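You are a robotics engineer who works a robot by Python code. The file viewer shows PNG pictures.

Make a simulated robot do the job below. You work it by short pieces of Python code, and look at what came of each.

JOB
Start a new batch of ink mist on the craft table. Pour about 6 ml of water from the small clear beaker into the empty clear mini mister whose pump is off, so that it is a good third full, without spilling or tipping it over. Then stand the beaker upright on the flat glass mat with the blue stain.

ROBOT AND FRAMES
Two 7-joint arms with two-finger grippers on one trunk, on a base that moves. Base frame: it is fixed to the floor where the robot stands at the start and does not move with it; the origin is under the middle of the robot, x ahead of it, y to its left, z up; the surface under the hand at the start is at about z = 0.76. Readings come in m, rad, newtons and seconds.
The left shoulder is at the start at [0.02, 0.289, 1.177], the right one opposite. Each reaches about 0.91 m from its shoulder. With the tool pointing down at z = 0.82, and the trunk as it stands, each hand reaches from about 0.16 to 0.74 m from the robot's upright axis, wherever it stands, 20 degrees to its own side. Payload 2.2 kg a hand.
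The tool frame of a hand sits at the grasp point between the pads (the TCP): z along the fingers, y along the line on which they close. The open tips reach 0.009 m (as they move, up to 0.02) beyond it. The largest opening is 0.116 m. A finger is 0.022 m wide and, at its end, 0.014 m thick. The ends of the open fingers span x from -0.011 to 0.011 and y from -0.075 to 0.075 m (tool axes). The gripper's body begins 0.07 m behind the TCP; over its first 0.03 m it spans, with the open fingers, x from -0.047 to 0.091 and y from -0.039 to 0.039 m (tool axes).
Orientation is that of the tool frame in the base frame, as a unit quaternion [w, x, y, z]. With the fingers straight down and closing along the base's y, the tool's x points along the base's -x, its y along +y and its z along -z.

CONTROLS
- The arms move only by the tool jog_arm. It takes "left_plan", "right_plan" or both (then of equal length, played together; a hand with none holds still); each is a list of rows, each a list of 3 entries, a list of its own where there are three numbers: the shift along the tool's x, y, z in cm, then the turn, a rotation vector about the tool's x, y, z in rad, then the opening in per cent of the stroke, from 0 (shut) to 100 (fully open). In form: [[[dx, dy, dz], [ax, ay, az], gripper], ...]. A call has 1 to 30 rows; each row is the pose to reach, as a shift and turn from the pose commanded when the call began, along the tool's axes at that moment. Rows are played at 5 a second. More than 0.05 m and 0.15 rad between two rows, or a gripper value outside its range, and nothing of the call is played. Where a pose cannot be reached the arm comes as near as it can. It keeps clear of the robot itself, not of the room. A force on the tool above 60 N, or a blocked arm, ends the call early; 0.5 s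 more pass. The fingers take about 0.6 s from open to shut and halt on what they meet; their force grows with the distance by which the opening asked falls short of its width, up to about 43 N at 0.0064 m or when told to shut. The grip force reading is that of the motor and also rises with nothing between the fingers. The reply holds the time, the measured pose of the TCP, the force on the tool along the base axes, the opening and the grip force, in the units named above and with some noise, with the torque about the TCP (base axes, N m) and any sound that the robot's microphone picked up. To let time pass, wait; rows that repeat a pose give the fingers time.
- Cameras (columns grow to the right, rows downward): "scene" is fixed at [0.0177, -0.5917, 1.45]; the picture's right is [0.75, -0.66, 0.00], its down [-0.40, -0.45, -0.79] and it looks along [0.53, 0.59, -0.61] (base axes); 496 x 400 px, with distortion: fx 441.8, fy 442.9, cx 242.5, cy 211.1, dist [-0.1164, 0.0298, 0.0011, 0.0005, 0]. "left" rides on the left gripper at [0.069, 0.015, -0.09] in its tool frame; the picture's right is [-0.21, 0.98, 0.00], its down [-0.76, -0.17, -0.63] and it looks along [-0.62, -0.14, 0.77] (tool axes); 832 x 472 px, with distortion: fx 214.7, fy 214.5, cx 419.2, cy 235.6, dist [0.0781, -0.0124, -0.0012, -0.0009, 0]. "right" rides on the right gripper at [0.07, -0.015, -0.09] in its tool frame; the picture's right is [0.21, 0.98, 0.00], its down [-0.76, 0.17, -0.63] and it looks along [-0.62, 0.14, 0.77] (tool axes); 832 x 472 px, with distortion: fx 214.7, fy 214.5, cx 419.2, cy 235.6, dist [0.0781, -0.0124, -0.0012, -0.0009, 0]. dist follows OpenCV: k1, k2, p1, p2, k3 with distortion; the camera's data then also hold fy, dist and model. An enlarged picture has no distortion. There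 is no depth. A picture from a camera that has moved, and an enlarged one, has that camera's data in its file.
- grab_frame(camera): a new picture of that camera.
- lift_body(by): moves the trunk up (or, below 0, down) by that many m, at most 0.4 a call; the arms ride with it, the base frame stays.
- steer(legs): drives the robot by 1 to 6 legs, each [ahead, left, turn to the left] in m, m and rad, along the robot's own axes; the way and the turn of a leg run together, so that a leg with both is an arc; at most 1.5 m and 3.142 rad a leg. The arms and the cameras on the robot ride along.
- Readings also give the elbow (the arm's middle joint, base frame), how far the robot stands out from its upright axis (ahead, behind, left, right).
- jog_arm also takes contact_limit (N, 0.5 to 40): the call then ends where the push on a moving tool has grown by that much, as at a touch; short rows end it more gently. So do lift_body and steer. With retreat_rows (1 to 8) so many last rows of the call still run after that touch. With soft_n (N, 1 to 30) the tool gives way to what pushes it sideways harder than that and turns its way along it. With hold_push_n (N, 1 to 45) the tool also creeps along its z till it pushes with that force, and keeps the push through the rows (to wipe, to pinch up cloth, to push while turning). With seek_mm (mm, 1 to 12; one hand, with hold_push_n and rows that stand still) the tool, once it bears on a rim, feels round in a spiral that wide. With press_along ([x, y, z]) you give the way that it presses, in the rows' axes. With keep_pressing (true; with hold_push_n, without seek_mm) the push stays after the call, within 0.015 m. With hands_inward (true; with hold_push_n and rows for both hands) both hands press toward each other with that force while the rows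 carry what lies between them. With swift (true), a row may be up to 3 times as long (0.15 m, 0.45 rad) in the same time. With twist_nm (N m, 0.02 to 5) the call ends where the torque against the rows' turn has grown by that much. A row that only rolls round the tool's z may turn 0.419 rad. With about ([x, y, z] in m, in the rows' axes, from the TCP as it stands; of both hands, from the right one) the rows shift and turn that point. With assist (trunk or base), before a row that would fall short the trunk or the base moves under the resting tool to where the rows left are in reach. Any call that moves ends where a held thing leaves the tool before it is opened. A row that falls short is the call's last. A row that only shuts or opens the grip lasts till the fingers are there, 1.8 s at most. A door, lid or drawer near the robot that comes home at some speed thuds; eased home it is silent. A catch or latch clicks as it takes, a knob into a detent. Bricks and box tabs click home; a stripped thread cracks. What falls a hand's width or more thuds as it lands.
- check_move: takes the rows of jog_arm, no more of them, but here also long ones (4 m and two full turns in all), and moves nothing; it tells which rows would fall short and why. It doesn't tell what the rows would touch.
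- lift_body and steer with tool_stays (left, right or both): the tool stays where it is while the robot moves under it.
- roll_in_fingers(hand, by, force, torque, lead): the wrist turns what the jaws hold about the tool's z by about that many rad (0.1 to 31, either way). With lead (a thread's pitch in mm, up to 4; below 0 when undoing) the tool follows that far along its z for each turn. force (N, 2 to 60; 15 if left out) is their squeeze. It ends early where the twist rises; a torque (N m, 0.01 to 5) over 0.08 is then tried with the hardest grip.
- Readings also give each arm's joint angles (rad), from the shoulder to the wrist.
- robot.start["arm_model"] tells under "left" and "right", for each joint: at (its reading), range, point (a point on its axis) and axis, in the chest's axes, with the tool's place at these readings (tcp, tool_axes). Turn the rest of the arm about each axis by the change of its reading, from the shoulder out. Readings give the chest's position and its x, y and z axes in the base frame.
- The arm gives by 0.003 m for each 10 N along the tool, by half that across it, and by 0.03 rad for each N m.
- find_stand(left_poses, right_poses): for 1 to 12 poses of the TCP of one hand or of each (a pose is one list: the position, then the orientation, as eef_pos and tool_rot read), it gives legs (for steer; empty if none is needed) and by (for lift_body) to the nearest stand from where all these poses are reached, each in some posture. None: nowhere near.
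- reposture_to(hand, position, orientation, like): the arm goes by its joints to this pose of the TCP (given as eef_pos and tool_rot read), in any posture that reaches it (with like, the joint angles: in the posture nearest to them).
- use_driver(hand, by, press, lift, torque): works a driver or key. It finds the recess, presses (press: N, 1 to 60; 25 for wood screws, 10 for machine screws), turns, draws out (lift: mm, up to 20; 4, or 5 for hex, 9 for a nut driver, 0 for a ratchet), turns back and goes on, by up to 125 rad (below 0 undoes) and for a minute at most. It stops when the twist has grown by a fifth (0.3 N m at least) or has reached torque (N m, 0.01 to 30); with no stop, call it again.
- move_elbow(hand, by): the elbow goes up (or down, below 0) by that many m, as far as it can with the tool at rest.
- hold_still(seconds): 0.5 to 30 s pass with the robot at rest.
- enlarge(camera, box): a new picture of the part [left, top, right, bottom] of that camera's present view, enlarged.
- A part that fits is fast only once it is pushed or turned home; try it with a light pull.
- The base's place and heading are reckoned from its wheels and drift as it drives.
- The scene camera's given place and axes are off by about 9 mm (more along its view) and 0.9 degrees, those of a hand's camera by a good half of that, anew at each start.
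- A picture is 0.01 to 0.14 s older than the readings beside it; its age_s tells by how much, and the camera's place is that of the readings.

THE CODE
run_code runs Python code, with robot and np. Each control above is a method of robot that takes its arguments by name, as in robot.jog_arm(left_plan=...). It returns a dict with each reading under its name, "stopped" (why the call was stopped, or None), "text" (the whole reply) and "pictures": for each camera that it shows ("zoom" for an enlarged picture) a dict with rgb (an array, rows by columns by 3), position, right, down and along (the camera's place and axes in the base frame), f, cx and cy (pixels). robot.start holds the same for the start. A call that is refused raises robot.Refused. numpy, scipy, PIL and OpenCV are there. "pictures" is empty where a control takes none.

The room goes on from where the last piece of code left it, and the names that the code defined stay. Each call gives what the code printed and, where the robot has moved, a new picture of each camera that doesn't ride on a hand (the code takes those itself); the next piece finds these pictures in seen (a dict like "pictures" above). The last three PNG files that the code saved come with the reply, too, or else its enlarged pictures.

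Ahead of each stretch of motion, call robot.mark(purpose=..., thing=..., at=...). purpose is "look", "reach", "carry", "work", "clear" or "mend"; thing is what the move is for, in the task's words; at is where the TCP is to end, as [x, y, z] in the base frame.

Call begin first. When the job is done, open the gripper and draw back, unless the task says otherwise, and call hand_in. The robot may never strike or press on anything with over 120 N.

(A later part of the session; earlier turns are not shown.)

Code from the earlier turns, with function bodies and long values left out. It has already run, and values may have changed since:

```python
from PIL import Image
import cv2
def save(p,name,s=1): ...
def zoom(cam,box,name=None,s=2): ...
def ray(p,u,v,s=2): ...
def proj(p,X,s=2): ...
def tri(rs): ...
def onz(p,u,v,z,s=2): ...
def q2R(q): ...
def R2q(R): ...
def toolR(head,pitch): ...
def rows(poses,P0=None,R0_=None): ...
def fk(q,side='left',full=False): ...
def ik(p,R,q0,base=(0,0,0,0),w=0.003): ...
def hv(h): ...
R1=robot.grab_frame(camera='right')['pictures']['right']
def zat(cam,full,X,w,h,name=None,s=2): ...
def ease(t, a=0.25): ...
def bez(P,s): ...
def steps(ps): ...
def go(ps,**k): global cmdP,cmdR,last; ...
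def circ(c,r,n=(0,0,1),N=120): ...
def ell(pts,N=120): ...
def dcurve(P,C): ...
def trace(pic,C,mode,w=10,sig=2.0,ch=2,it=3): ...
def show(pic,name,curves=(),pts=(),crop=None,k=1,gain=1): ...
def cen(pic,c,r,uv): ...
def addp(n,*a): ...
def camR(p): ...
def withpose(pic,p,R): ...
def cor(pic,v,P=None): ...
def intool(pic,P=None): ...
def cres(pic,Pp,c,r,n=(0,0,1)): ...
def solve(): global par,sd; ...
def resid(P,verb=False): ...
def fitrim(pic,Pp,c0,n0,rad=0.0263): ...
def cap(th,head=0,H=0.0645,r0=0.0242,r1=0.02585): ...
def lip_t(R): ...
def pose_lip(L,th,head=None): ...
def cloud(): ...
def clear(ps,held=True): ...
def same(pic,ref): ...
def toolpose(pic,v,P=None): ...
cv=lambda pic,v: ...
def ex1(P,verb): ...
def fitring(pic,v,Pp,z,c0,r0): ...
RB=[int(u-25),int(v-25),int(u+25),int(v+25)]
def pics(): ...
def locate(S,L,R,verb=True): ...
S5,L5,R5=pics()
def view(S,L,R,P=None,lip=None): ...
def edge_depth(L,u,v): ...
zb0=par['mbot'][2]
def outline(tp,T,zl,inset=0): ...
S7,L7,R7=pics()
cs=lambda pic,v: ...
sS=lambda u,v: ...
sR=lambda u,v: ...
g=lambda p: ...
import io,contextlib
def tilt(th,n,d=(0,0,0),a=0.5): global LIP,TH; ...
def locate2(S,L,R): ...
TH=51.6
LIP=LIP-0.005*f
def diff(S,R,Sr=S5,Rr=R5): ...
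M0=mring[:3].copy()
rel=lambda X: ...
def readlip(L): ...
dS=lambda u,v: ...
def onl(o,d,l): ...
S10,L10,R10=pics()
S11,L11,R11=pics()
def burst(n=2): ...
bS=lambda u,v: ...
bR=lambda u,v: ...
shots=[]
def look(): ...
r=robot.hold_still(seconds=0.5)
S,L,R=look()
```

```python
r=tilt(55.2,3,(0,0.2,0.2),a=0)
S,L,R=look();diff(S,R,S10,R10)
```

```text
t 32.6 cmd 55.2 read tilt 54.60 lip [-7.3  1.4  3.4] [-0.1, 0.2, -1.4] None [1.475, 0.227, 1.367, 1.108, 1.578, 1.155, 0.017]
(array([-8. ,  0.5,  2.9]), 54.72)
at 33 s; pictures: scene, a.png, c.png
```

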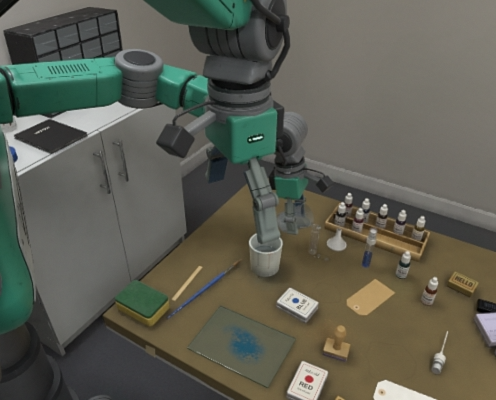

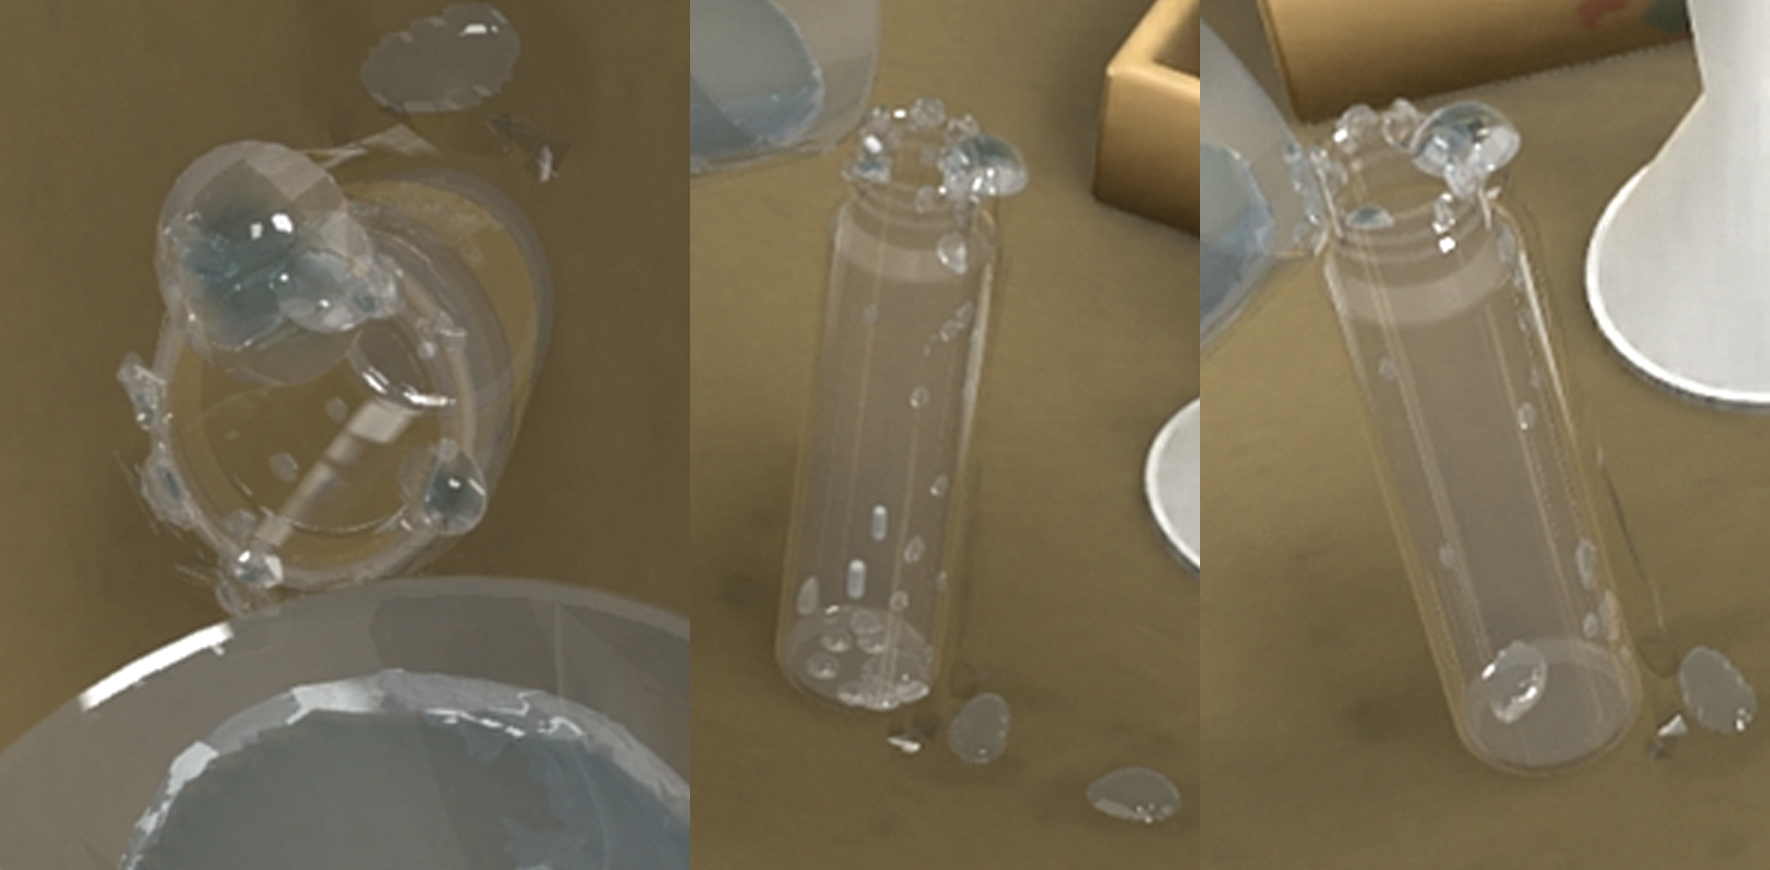

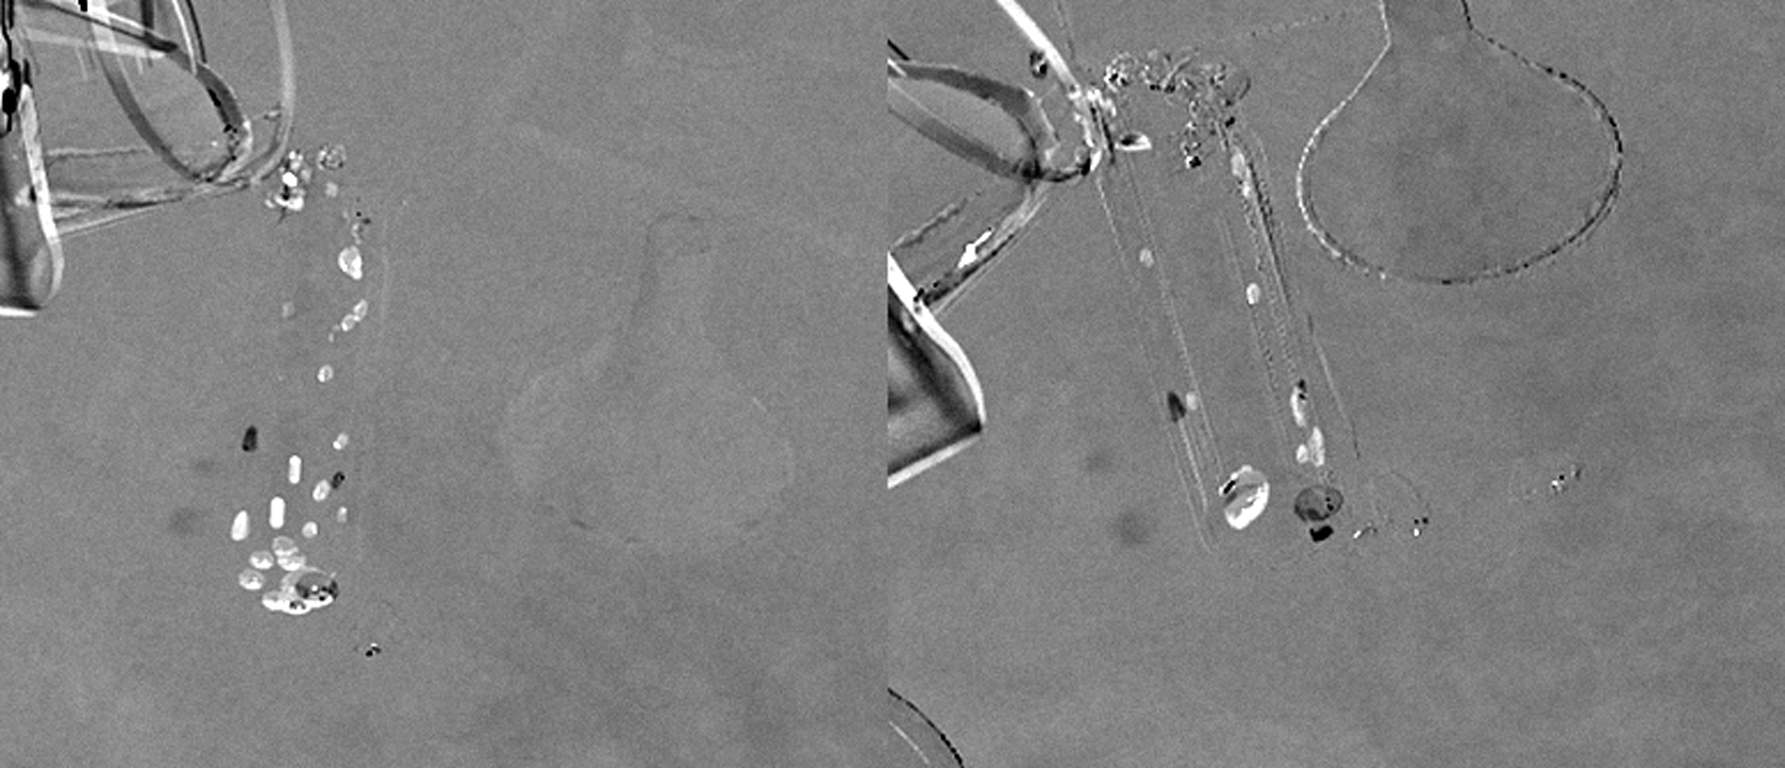

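```python
r=tilt(55.7,4,(1.3,0,0.1),a=0)
S,L,R=look();diff(S,R,S10,R10)
```

```text
t 36.4 cmd 55.7 read tilt 55.15 lip [-6.2 -0.   3.4] [1.1, -0.2, -1.1] None [1.473, 0.218, 1.368, 1.094, 1.587, 1.166, 0.01]
(array([-5.2, -0.1,  3.2]), 55.17)
at 37 s; pictures: scene, a.png, c.png
```

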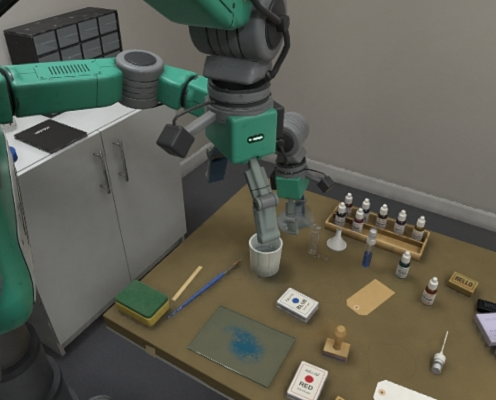

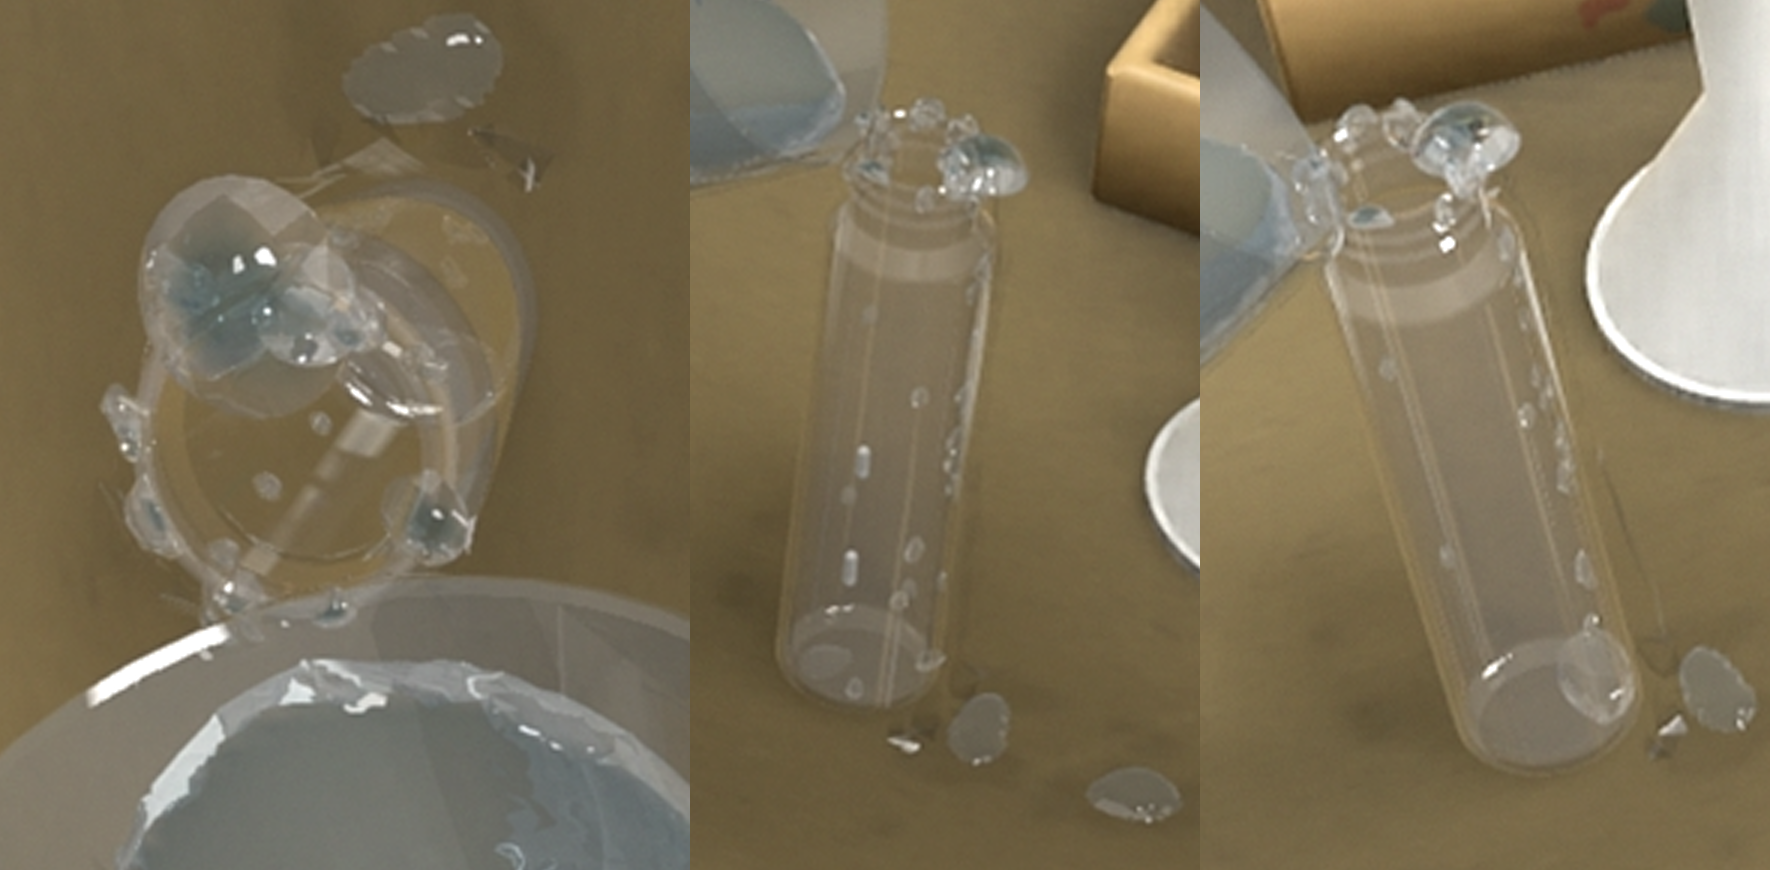

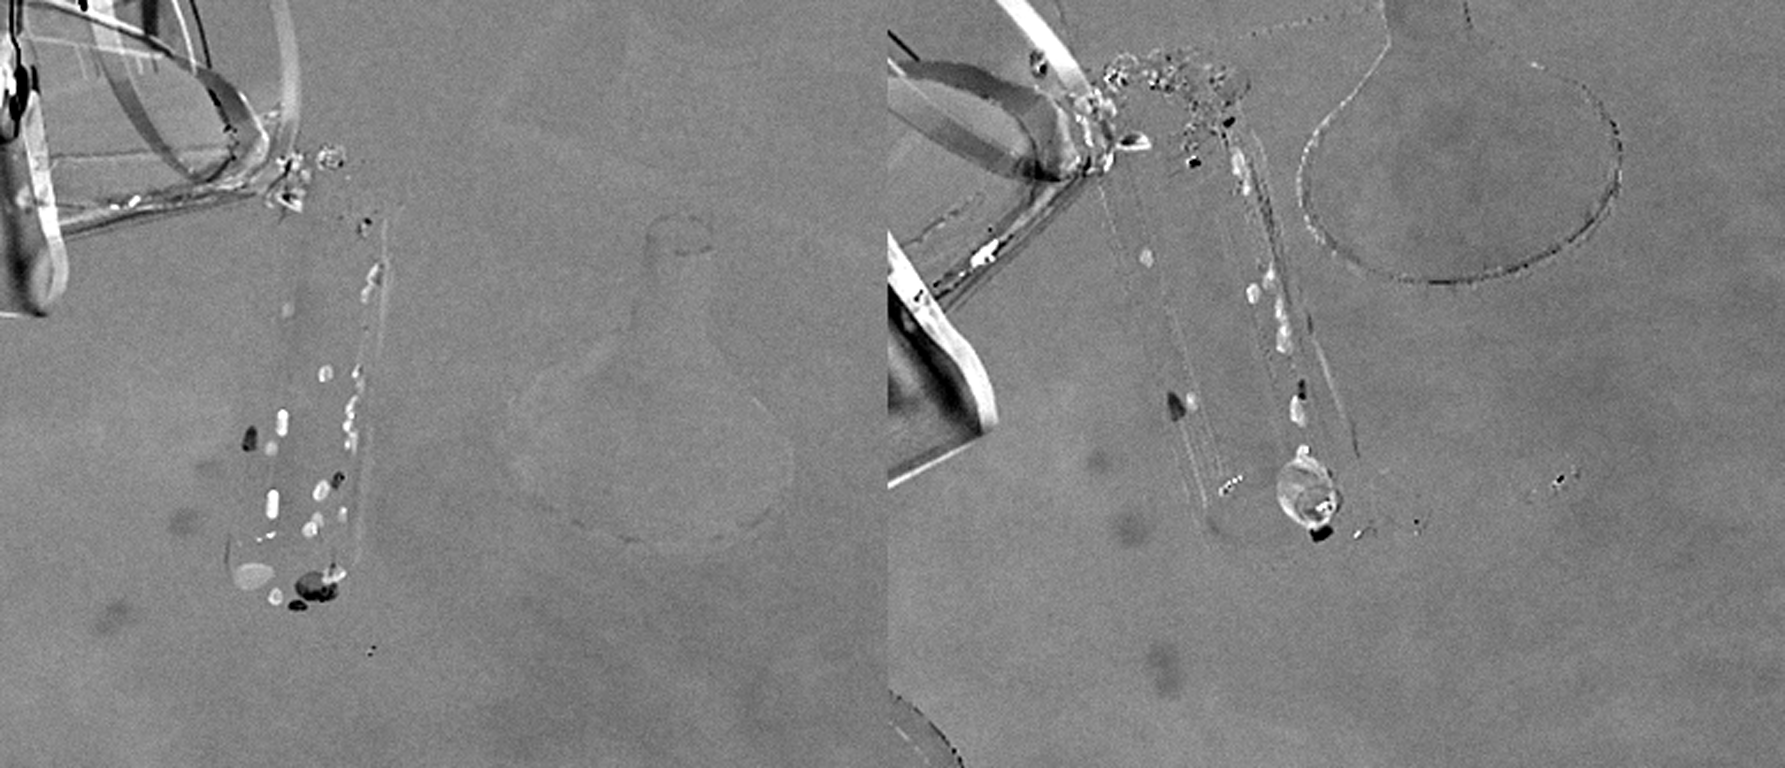

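```python
def fulldiff(S,R,Sr=S5,Rr=R5,name='c.png'):
    d1=np.clip(128+6*(g(S)*np.median(g(Sr)[250:]/g(S)[250:].clip(1))-g(Sr)),0,255);d2=np.clip(128+6*(g(R)*np.median(g(Rr)[:100]/g(R)[:100].clip(1))-g(Rr)),0,255)[:394,100:][::-1,::-1]
    Image.fromarray(cv2.resize(np.hstack([d1,d2]).astype(np.uint8),None,fx=1.5,fy=1.5,interpolation=cv2.INTER_CUBIC)).save(name)
S,L,R=look();fulldiff(S,R)
S12w=zoom('scene',[270,195,350,260]);R12w=same(zat('right',R1,[0.645,-0.112,0.84],60,50),R1)
P12,tp,T,lip=locate2(S,L,R)
cs=lambda pic,v:[proj(cor(pic,v,P12),outline(tp,T,lip[2]-d))[::2] for d in (-0.001,0.001)]
a=show(S12w,None,cs(S12w,'S'),crop=(60,60,660,560),k=1.5,gain=1.4);b=show(R12w,None,cs(R12w,'R1'),crop=(650,250,1350,750),k=1.5,gain=1.4)[::-1,::-1]
Image.fromarray(np.hstack([a,b])).save('b.png')
```

```text
(array([-4.9,  0.4,  3.3]), 55.16)
score 4.24 d [-0.1  0.4 -0.5] tilt 55.27 lip rel mouth [-5.7  0.7  3.1]
at 41 s; pictures: a.png, c.png, b.png
```

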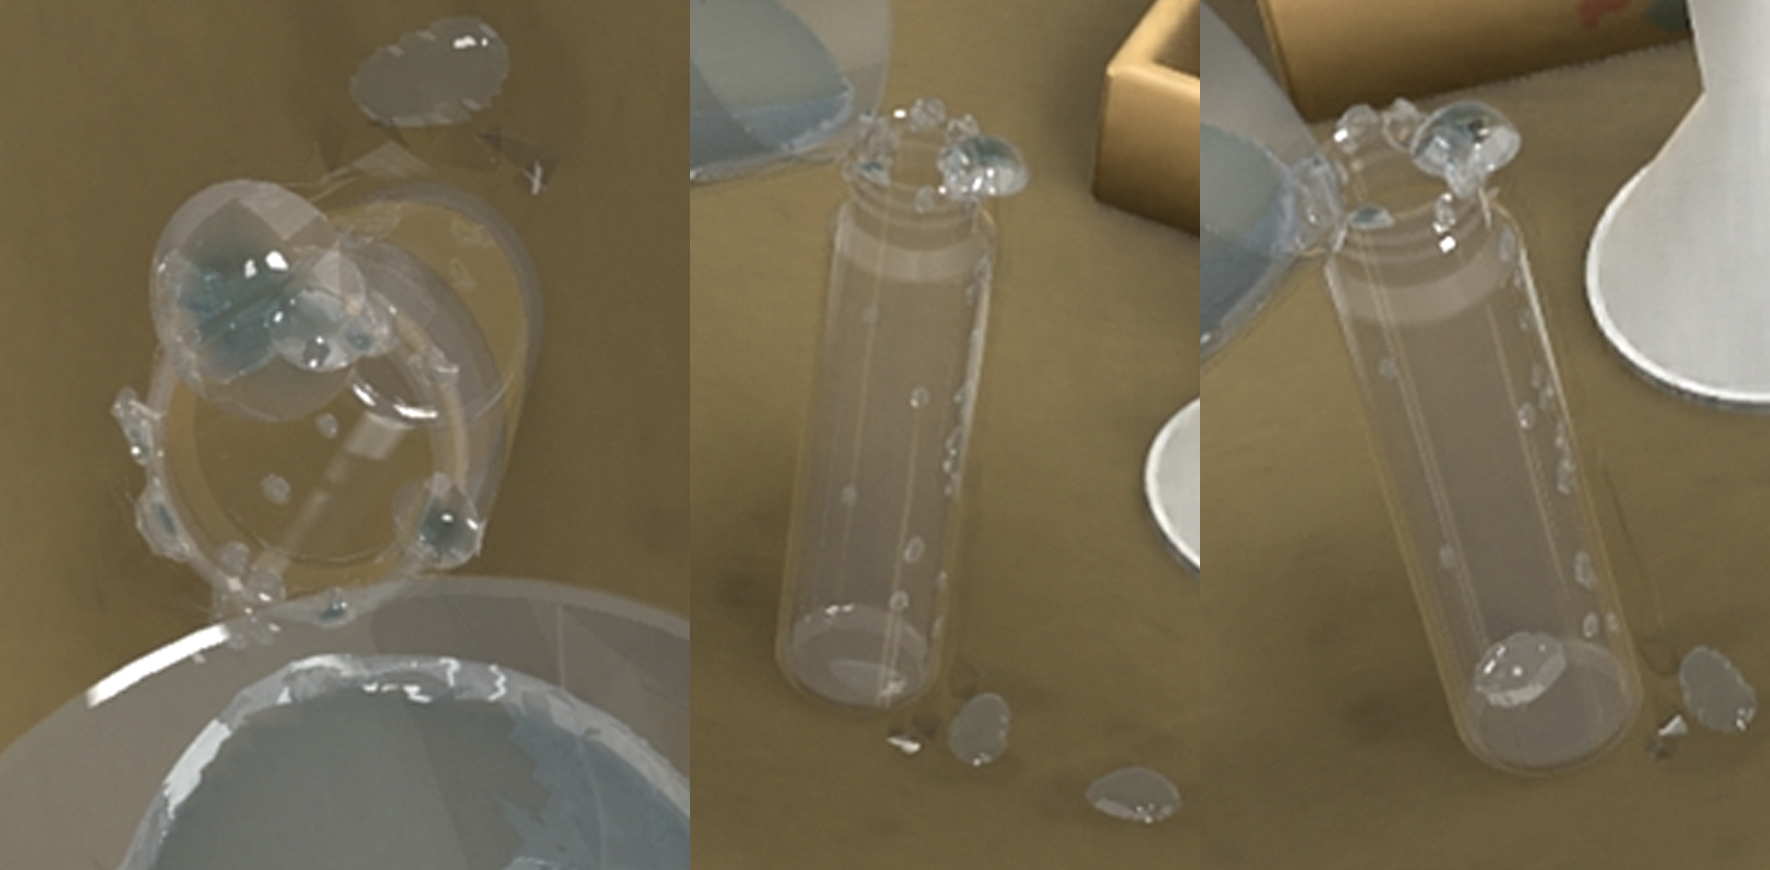

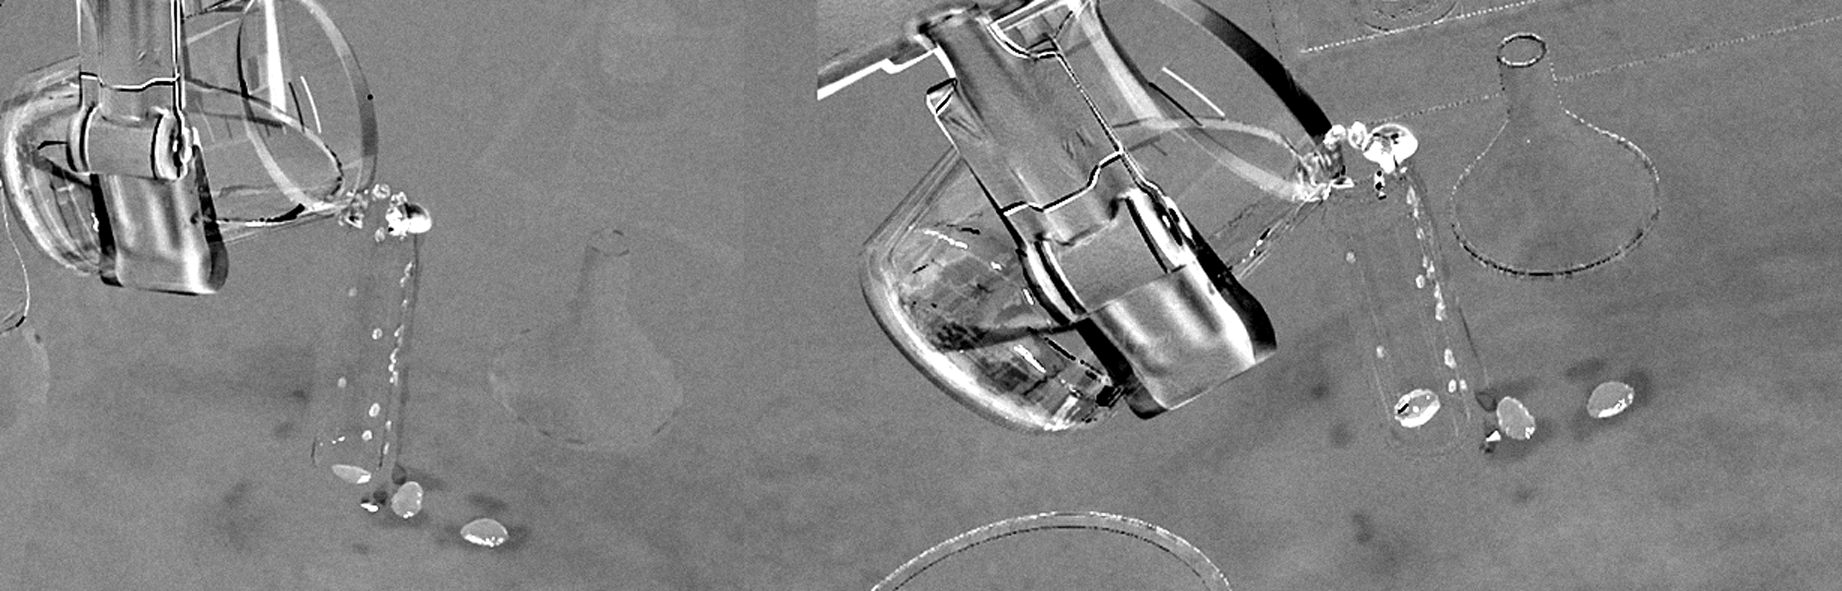

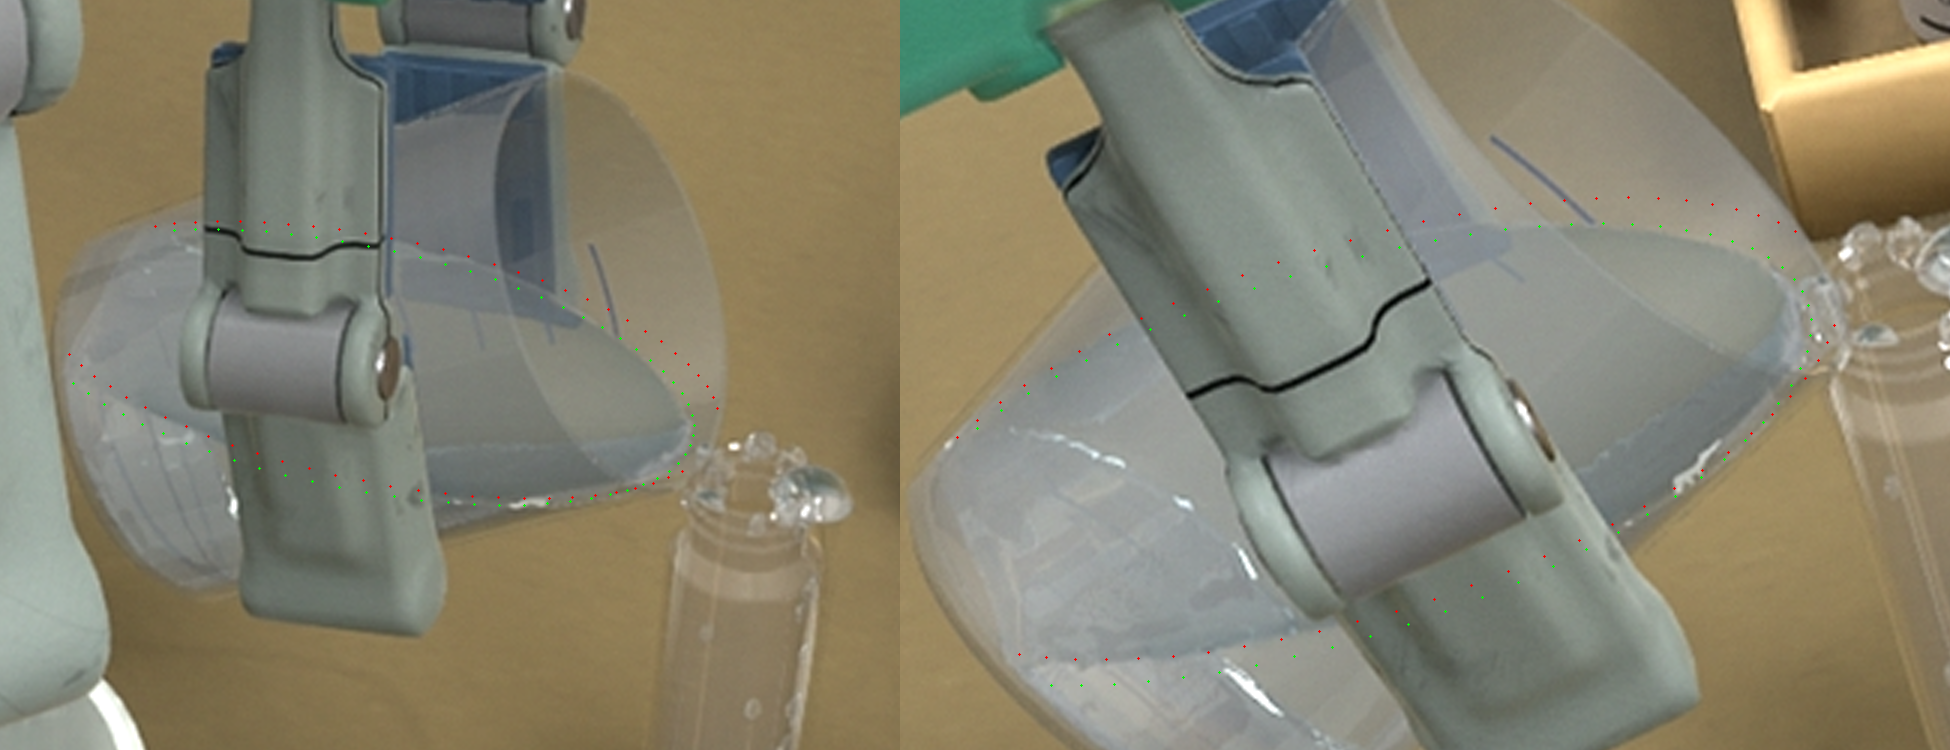

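```python
zfl=zb0+0.0003;AREA=np.pi*8.75**2/1000
zz=np.arange(0,56,0.5)
def mkmap(pic,v,side):
    c=cor(pic,v);d=c['position'][:2]-M0[:2];a0=np.arctan2(d[1],d[0])+(np.pi if side=='back' else 0);ph=a0+np.radians(np.linspace(-42,42,25))
    X=np.stack([M0[0]+0.0083*np.cos(ph)[None]+0*zz[:,None],M0[1]+0.0083*np.sin(ph)[None]+0*zz[:,None],zfl+zz[:,None]/1000+0*ph[None]],-1)
    return proj(c,X.reshape(-1,3),1).reshape(len(zz),25,2).astype(np.float32)
mapR=mkmap(R5,'R1','back');mapS=mkmap(S5,'S','back')
F=lambda p:cv2.GaussianBlur(np.asarray(p['rgb']).astype(np.float32),(0,0),0.8)
R5f=F(R5);S5f=F(S5)
def ratio(R,ref): 
    q=np.log(F(R).clip(1)/ref.clip(1));return q-np.median(q[10:70,200:520].reshape(-1,3),0)
def level(R):
    q=cv2.remap(ratio(R,R5f)[:,:,2].copy(),mapR,None,cv2.INTER_LINEAR);pr=np.percentile(abs(q),35,axis=1)
    cs_=np.cumsum(np.clip(pr,0,0.06)-0.025);i=int(np.argmax(cs_));return (zz[i] if cs_[i]>0 else 0.0),pr
mask=np.zeros(R5f.shape[:2],np.uint8);mask[10:175,200:500]=1
hull=cv2.convexHull(proj(cor(R5,'R1'),np.vstack([circ([M0[0],M0[1],z],0.0102,N=30) for z in (0.7615,0.84)]),1).astype(np.int32));cv2.fillConvexPoly(mask,hull,0)
Rreff=F(shots[-1][2])
def spill(R): return int(((ratio(R,Rreff)[:,:,2]>0.12)&(mask>0)).sum())
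print([(level(R)[0],spill(R)) for S,L,R in shots], int(((ratio(shots[-1][2],R5f)[:,:,2]>0.12)&(mask>0)).sum()))
frames=[]
def peek():
    R=same(zoom('right',RB),R1);frames.append(R);z,_=level(R);sp=spill(R);print('   level mm',z,'ml %.2f'%(z*AREA),'spill px',sp);return z*AREA,sp
def strip(n,name='b.png'):
    Image.fromarray(np.hstack([show(R,None,crop=(640,110,980,690),k=1.1,gain=1.3)[::-1,::-1] for R in frames[-n:]])).save(name)
def back(dth=3.0):
    global TH,LIP
    ps=[pose_lip(LIP+[0,0,0.0005*s],TH-dth*s) for s in (0.35,0.75,1)]
    with contextlib.redirect_stdout(io.StringIO()): r=go(ps)
    TH-=dth;LIP=LIP+[0,0,0.0005];print('tilted back to',TH,r['clock'])
for k in range(3):
    r=tilt(TH+0.4,3,(-0.15,-0.1,0),a=0);V,sp=peek()
    if sp>120 or V>4.5: back();break
    if V>2.5:break
S,L,R=look();strip(3);fulldiff(S,R)
```

```text
[(0.0, 24), (np.float64(0.0), 13), (np.float64(0.0), 2), (np.float64(2.0), 0)] 1334
t 44.0 cmd 56.1 read tilt 55.56 lip [-4.7  0.1  3.2] [0.5, -0.5, -0.9] None [1.475, 0.208, 1.367, 1.08, 1.59, 1.175, 0.007]
   level mm 0.0 ml 0.00 spill px 194
tilted back to 53.1 45.2
(array([-5.1, -0.4,  2.7]), 52.45)
at 46 s; pictures: scene, a.png, b.png, c.png
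```

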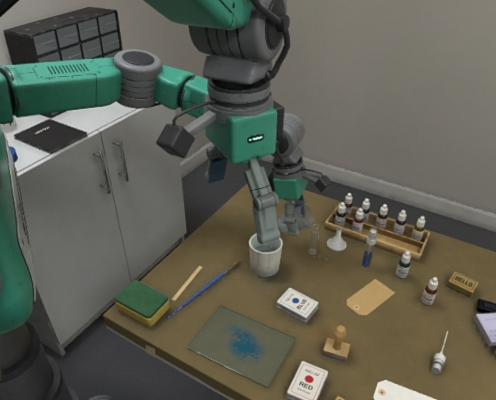

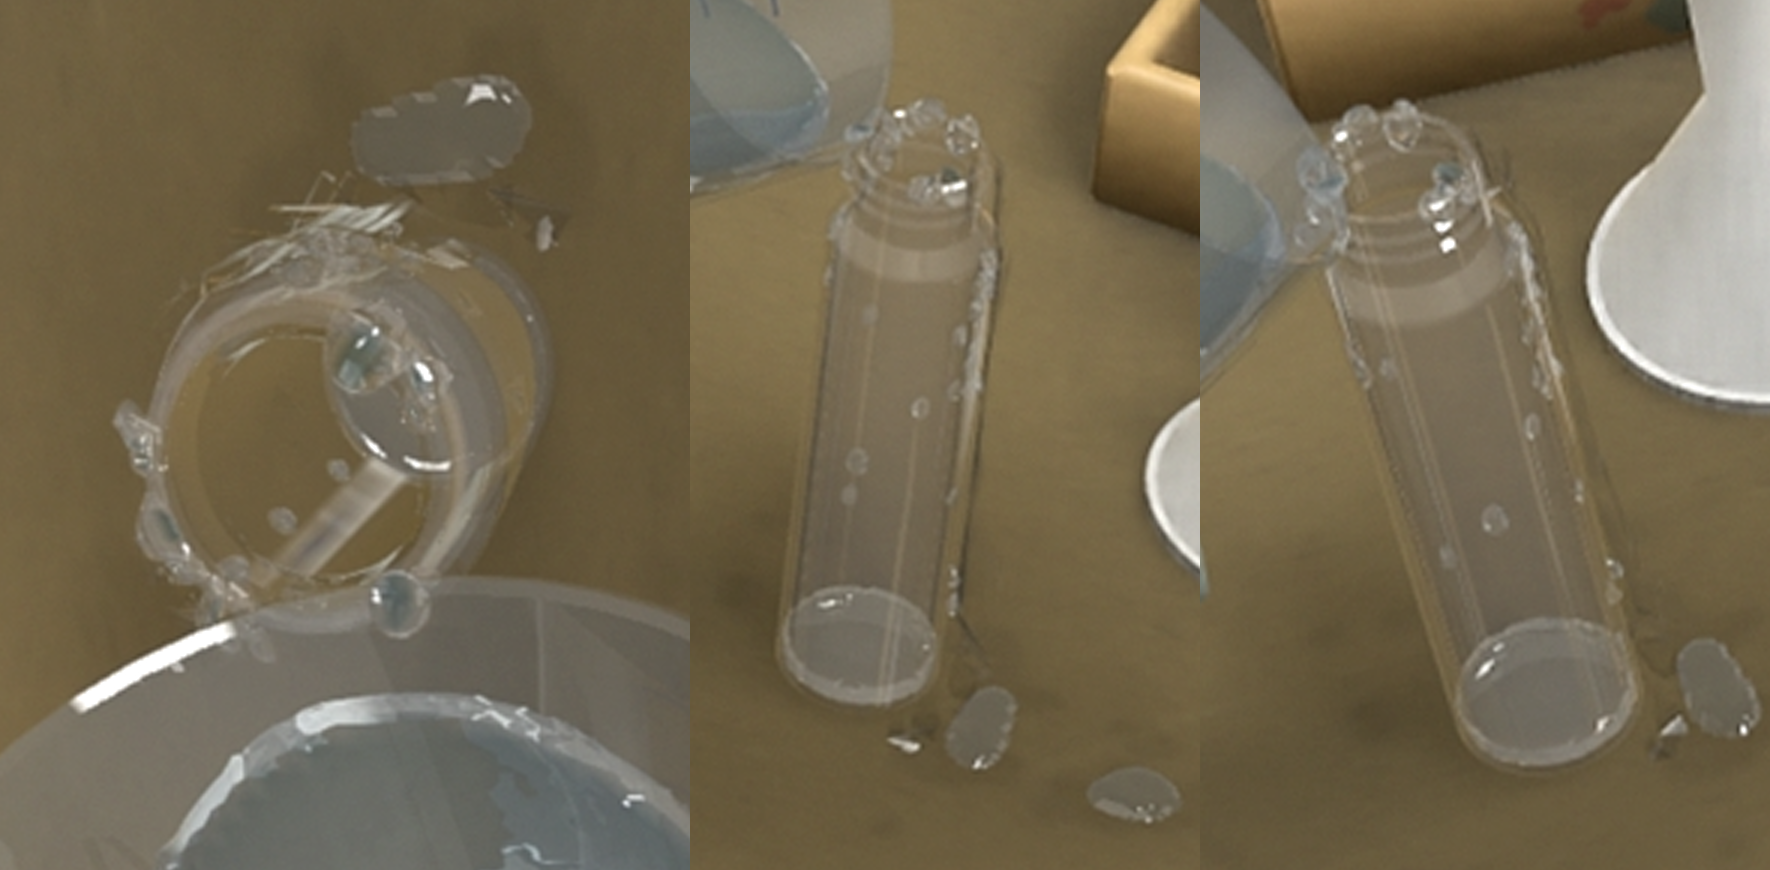

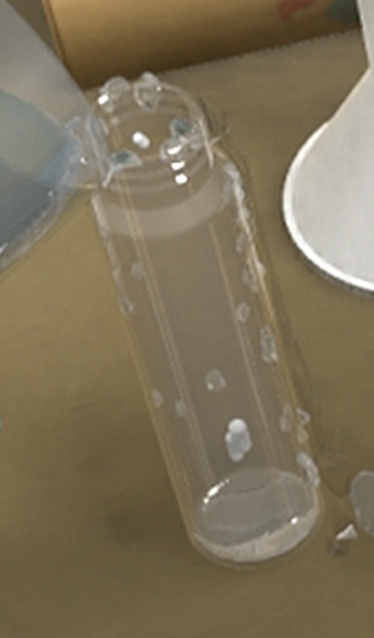

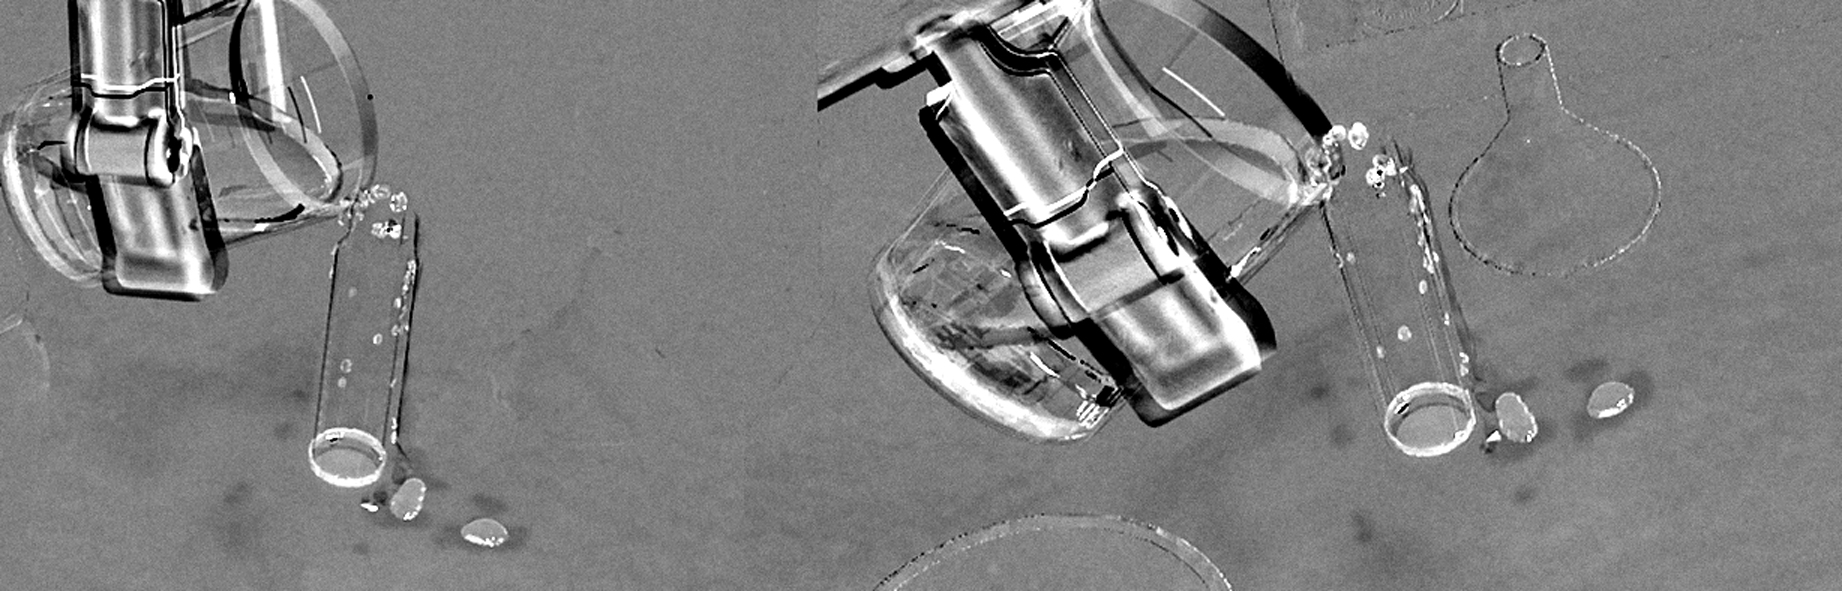

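```python
S,L,R=look();P13,tp,T,lip=locate2(S,L,R)
for RR_ in (R,frames[-1]):
    q=ratio(RR_,R5f)
    for nm,ch in (('B',q[:,:,2]),('B-R',q[:,:,2]-q[:,:,0])):
        print(nm,(100*np.median(cv2.remap(ch.copy(),mapR,None,cv2.INTER_LINEAR),1))[:60].round(0).astype(int))
    print(level(RR_)[0])
cs=lambda pic,v,zs:[proj(cor(pic,v),circ([M0[0],M0[1],zfl+z/1000],0.0087,N=40)) for z in zs]
def lev_view(S,R,zs,name='b.png'):
    a=show(S,None,cs(S,'S',zs),crop=(350,220,620,700),k=2.5,gain=1.4);b=show(R,None,cs(R,'R1',zs),crop=(650,150,950,630),k=2.5,gain=1.4)[::-1,::-1]
    Image.fromarray(np.hstack([a,b])).save(name)
lev_view(S,R,[3.5])
```

```text
(array([-5.8, -0.6,  2.8]), 52.45)
score 4.98 d [-0.1 -0.   0.4] tilt 52.57 lip rel mouth [-6.2 -0.5  3.6]
B [ 8 14 21 27 29 31 29 17  4 -1 -1 -1 -2 -2 -1 -1 -1  0  0  0  0  0  0  0 -1 -1 -1 -1 -1 -1 -1  0  0  1  1  1  1  1  1  1  1  0  0  0 -1 -1 -1 -1  0  0  0  0  0
 -1 -1 -1 -1 -1 -1 -1]
B-R [ 8 10 12 14 14 14 13 10  5  3  2  1  2  2  2  2  1  1  2  1  1  1  1  1  1  1  1  1  0  0  0  1  1  1  1  1  1  1  1  1  1  2  1  1  1  1  1  1  1  1  1  1  1
  0  0  0  0  1  1  1]
4.0
B [ 0  1  0  0 -1  0  0  0  1  1  2  1  2  2  1  2  2  2  2  2  1  1  0  0  0 -1 -1 -1  0 -1 -1 -1  0 -1 -1  0  1  1  0  0  0  0  0 -1 -1 -1 -2 -2 -2 -1 -1 -1 -1
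 -1 -1 -1 -2 -1 -1 -1]
B-R [1 2 1 1 1 2 1 2 3 3 3 3 3 3 3 3 2 2 2 2 2 2 1 1 1 1 1 1 0 0 0 0 1 0 0 1 1 1 1 1 2 1 1 1 1 1 0 0 0 0 1 1 1 0 0 0 0 0 1 1]
0.0
at 48 s; pictures: a.png, b.png
```

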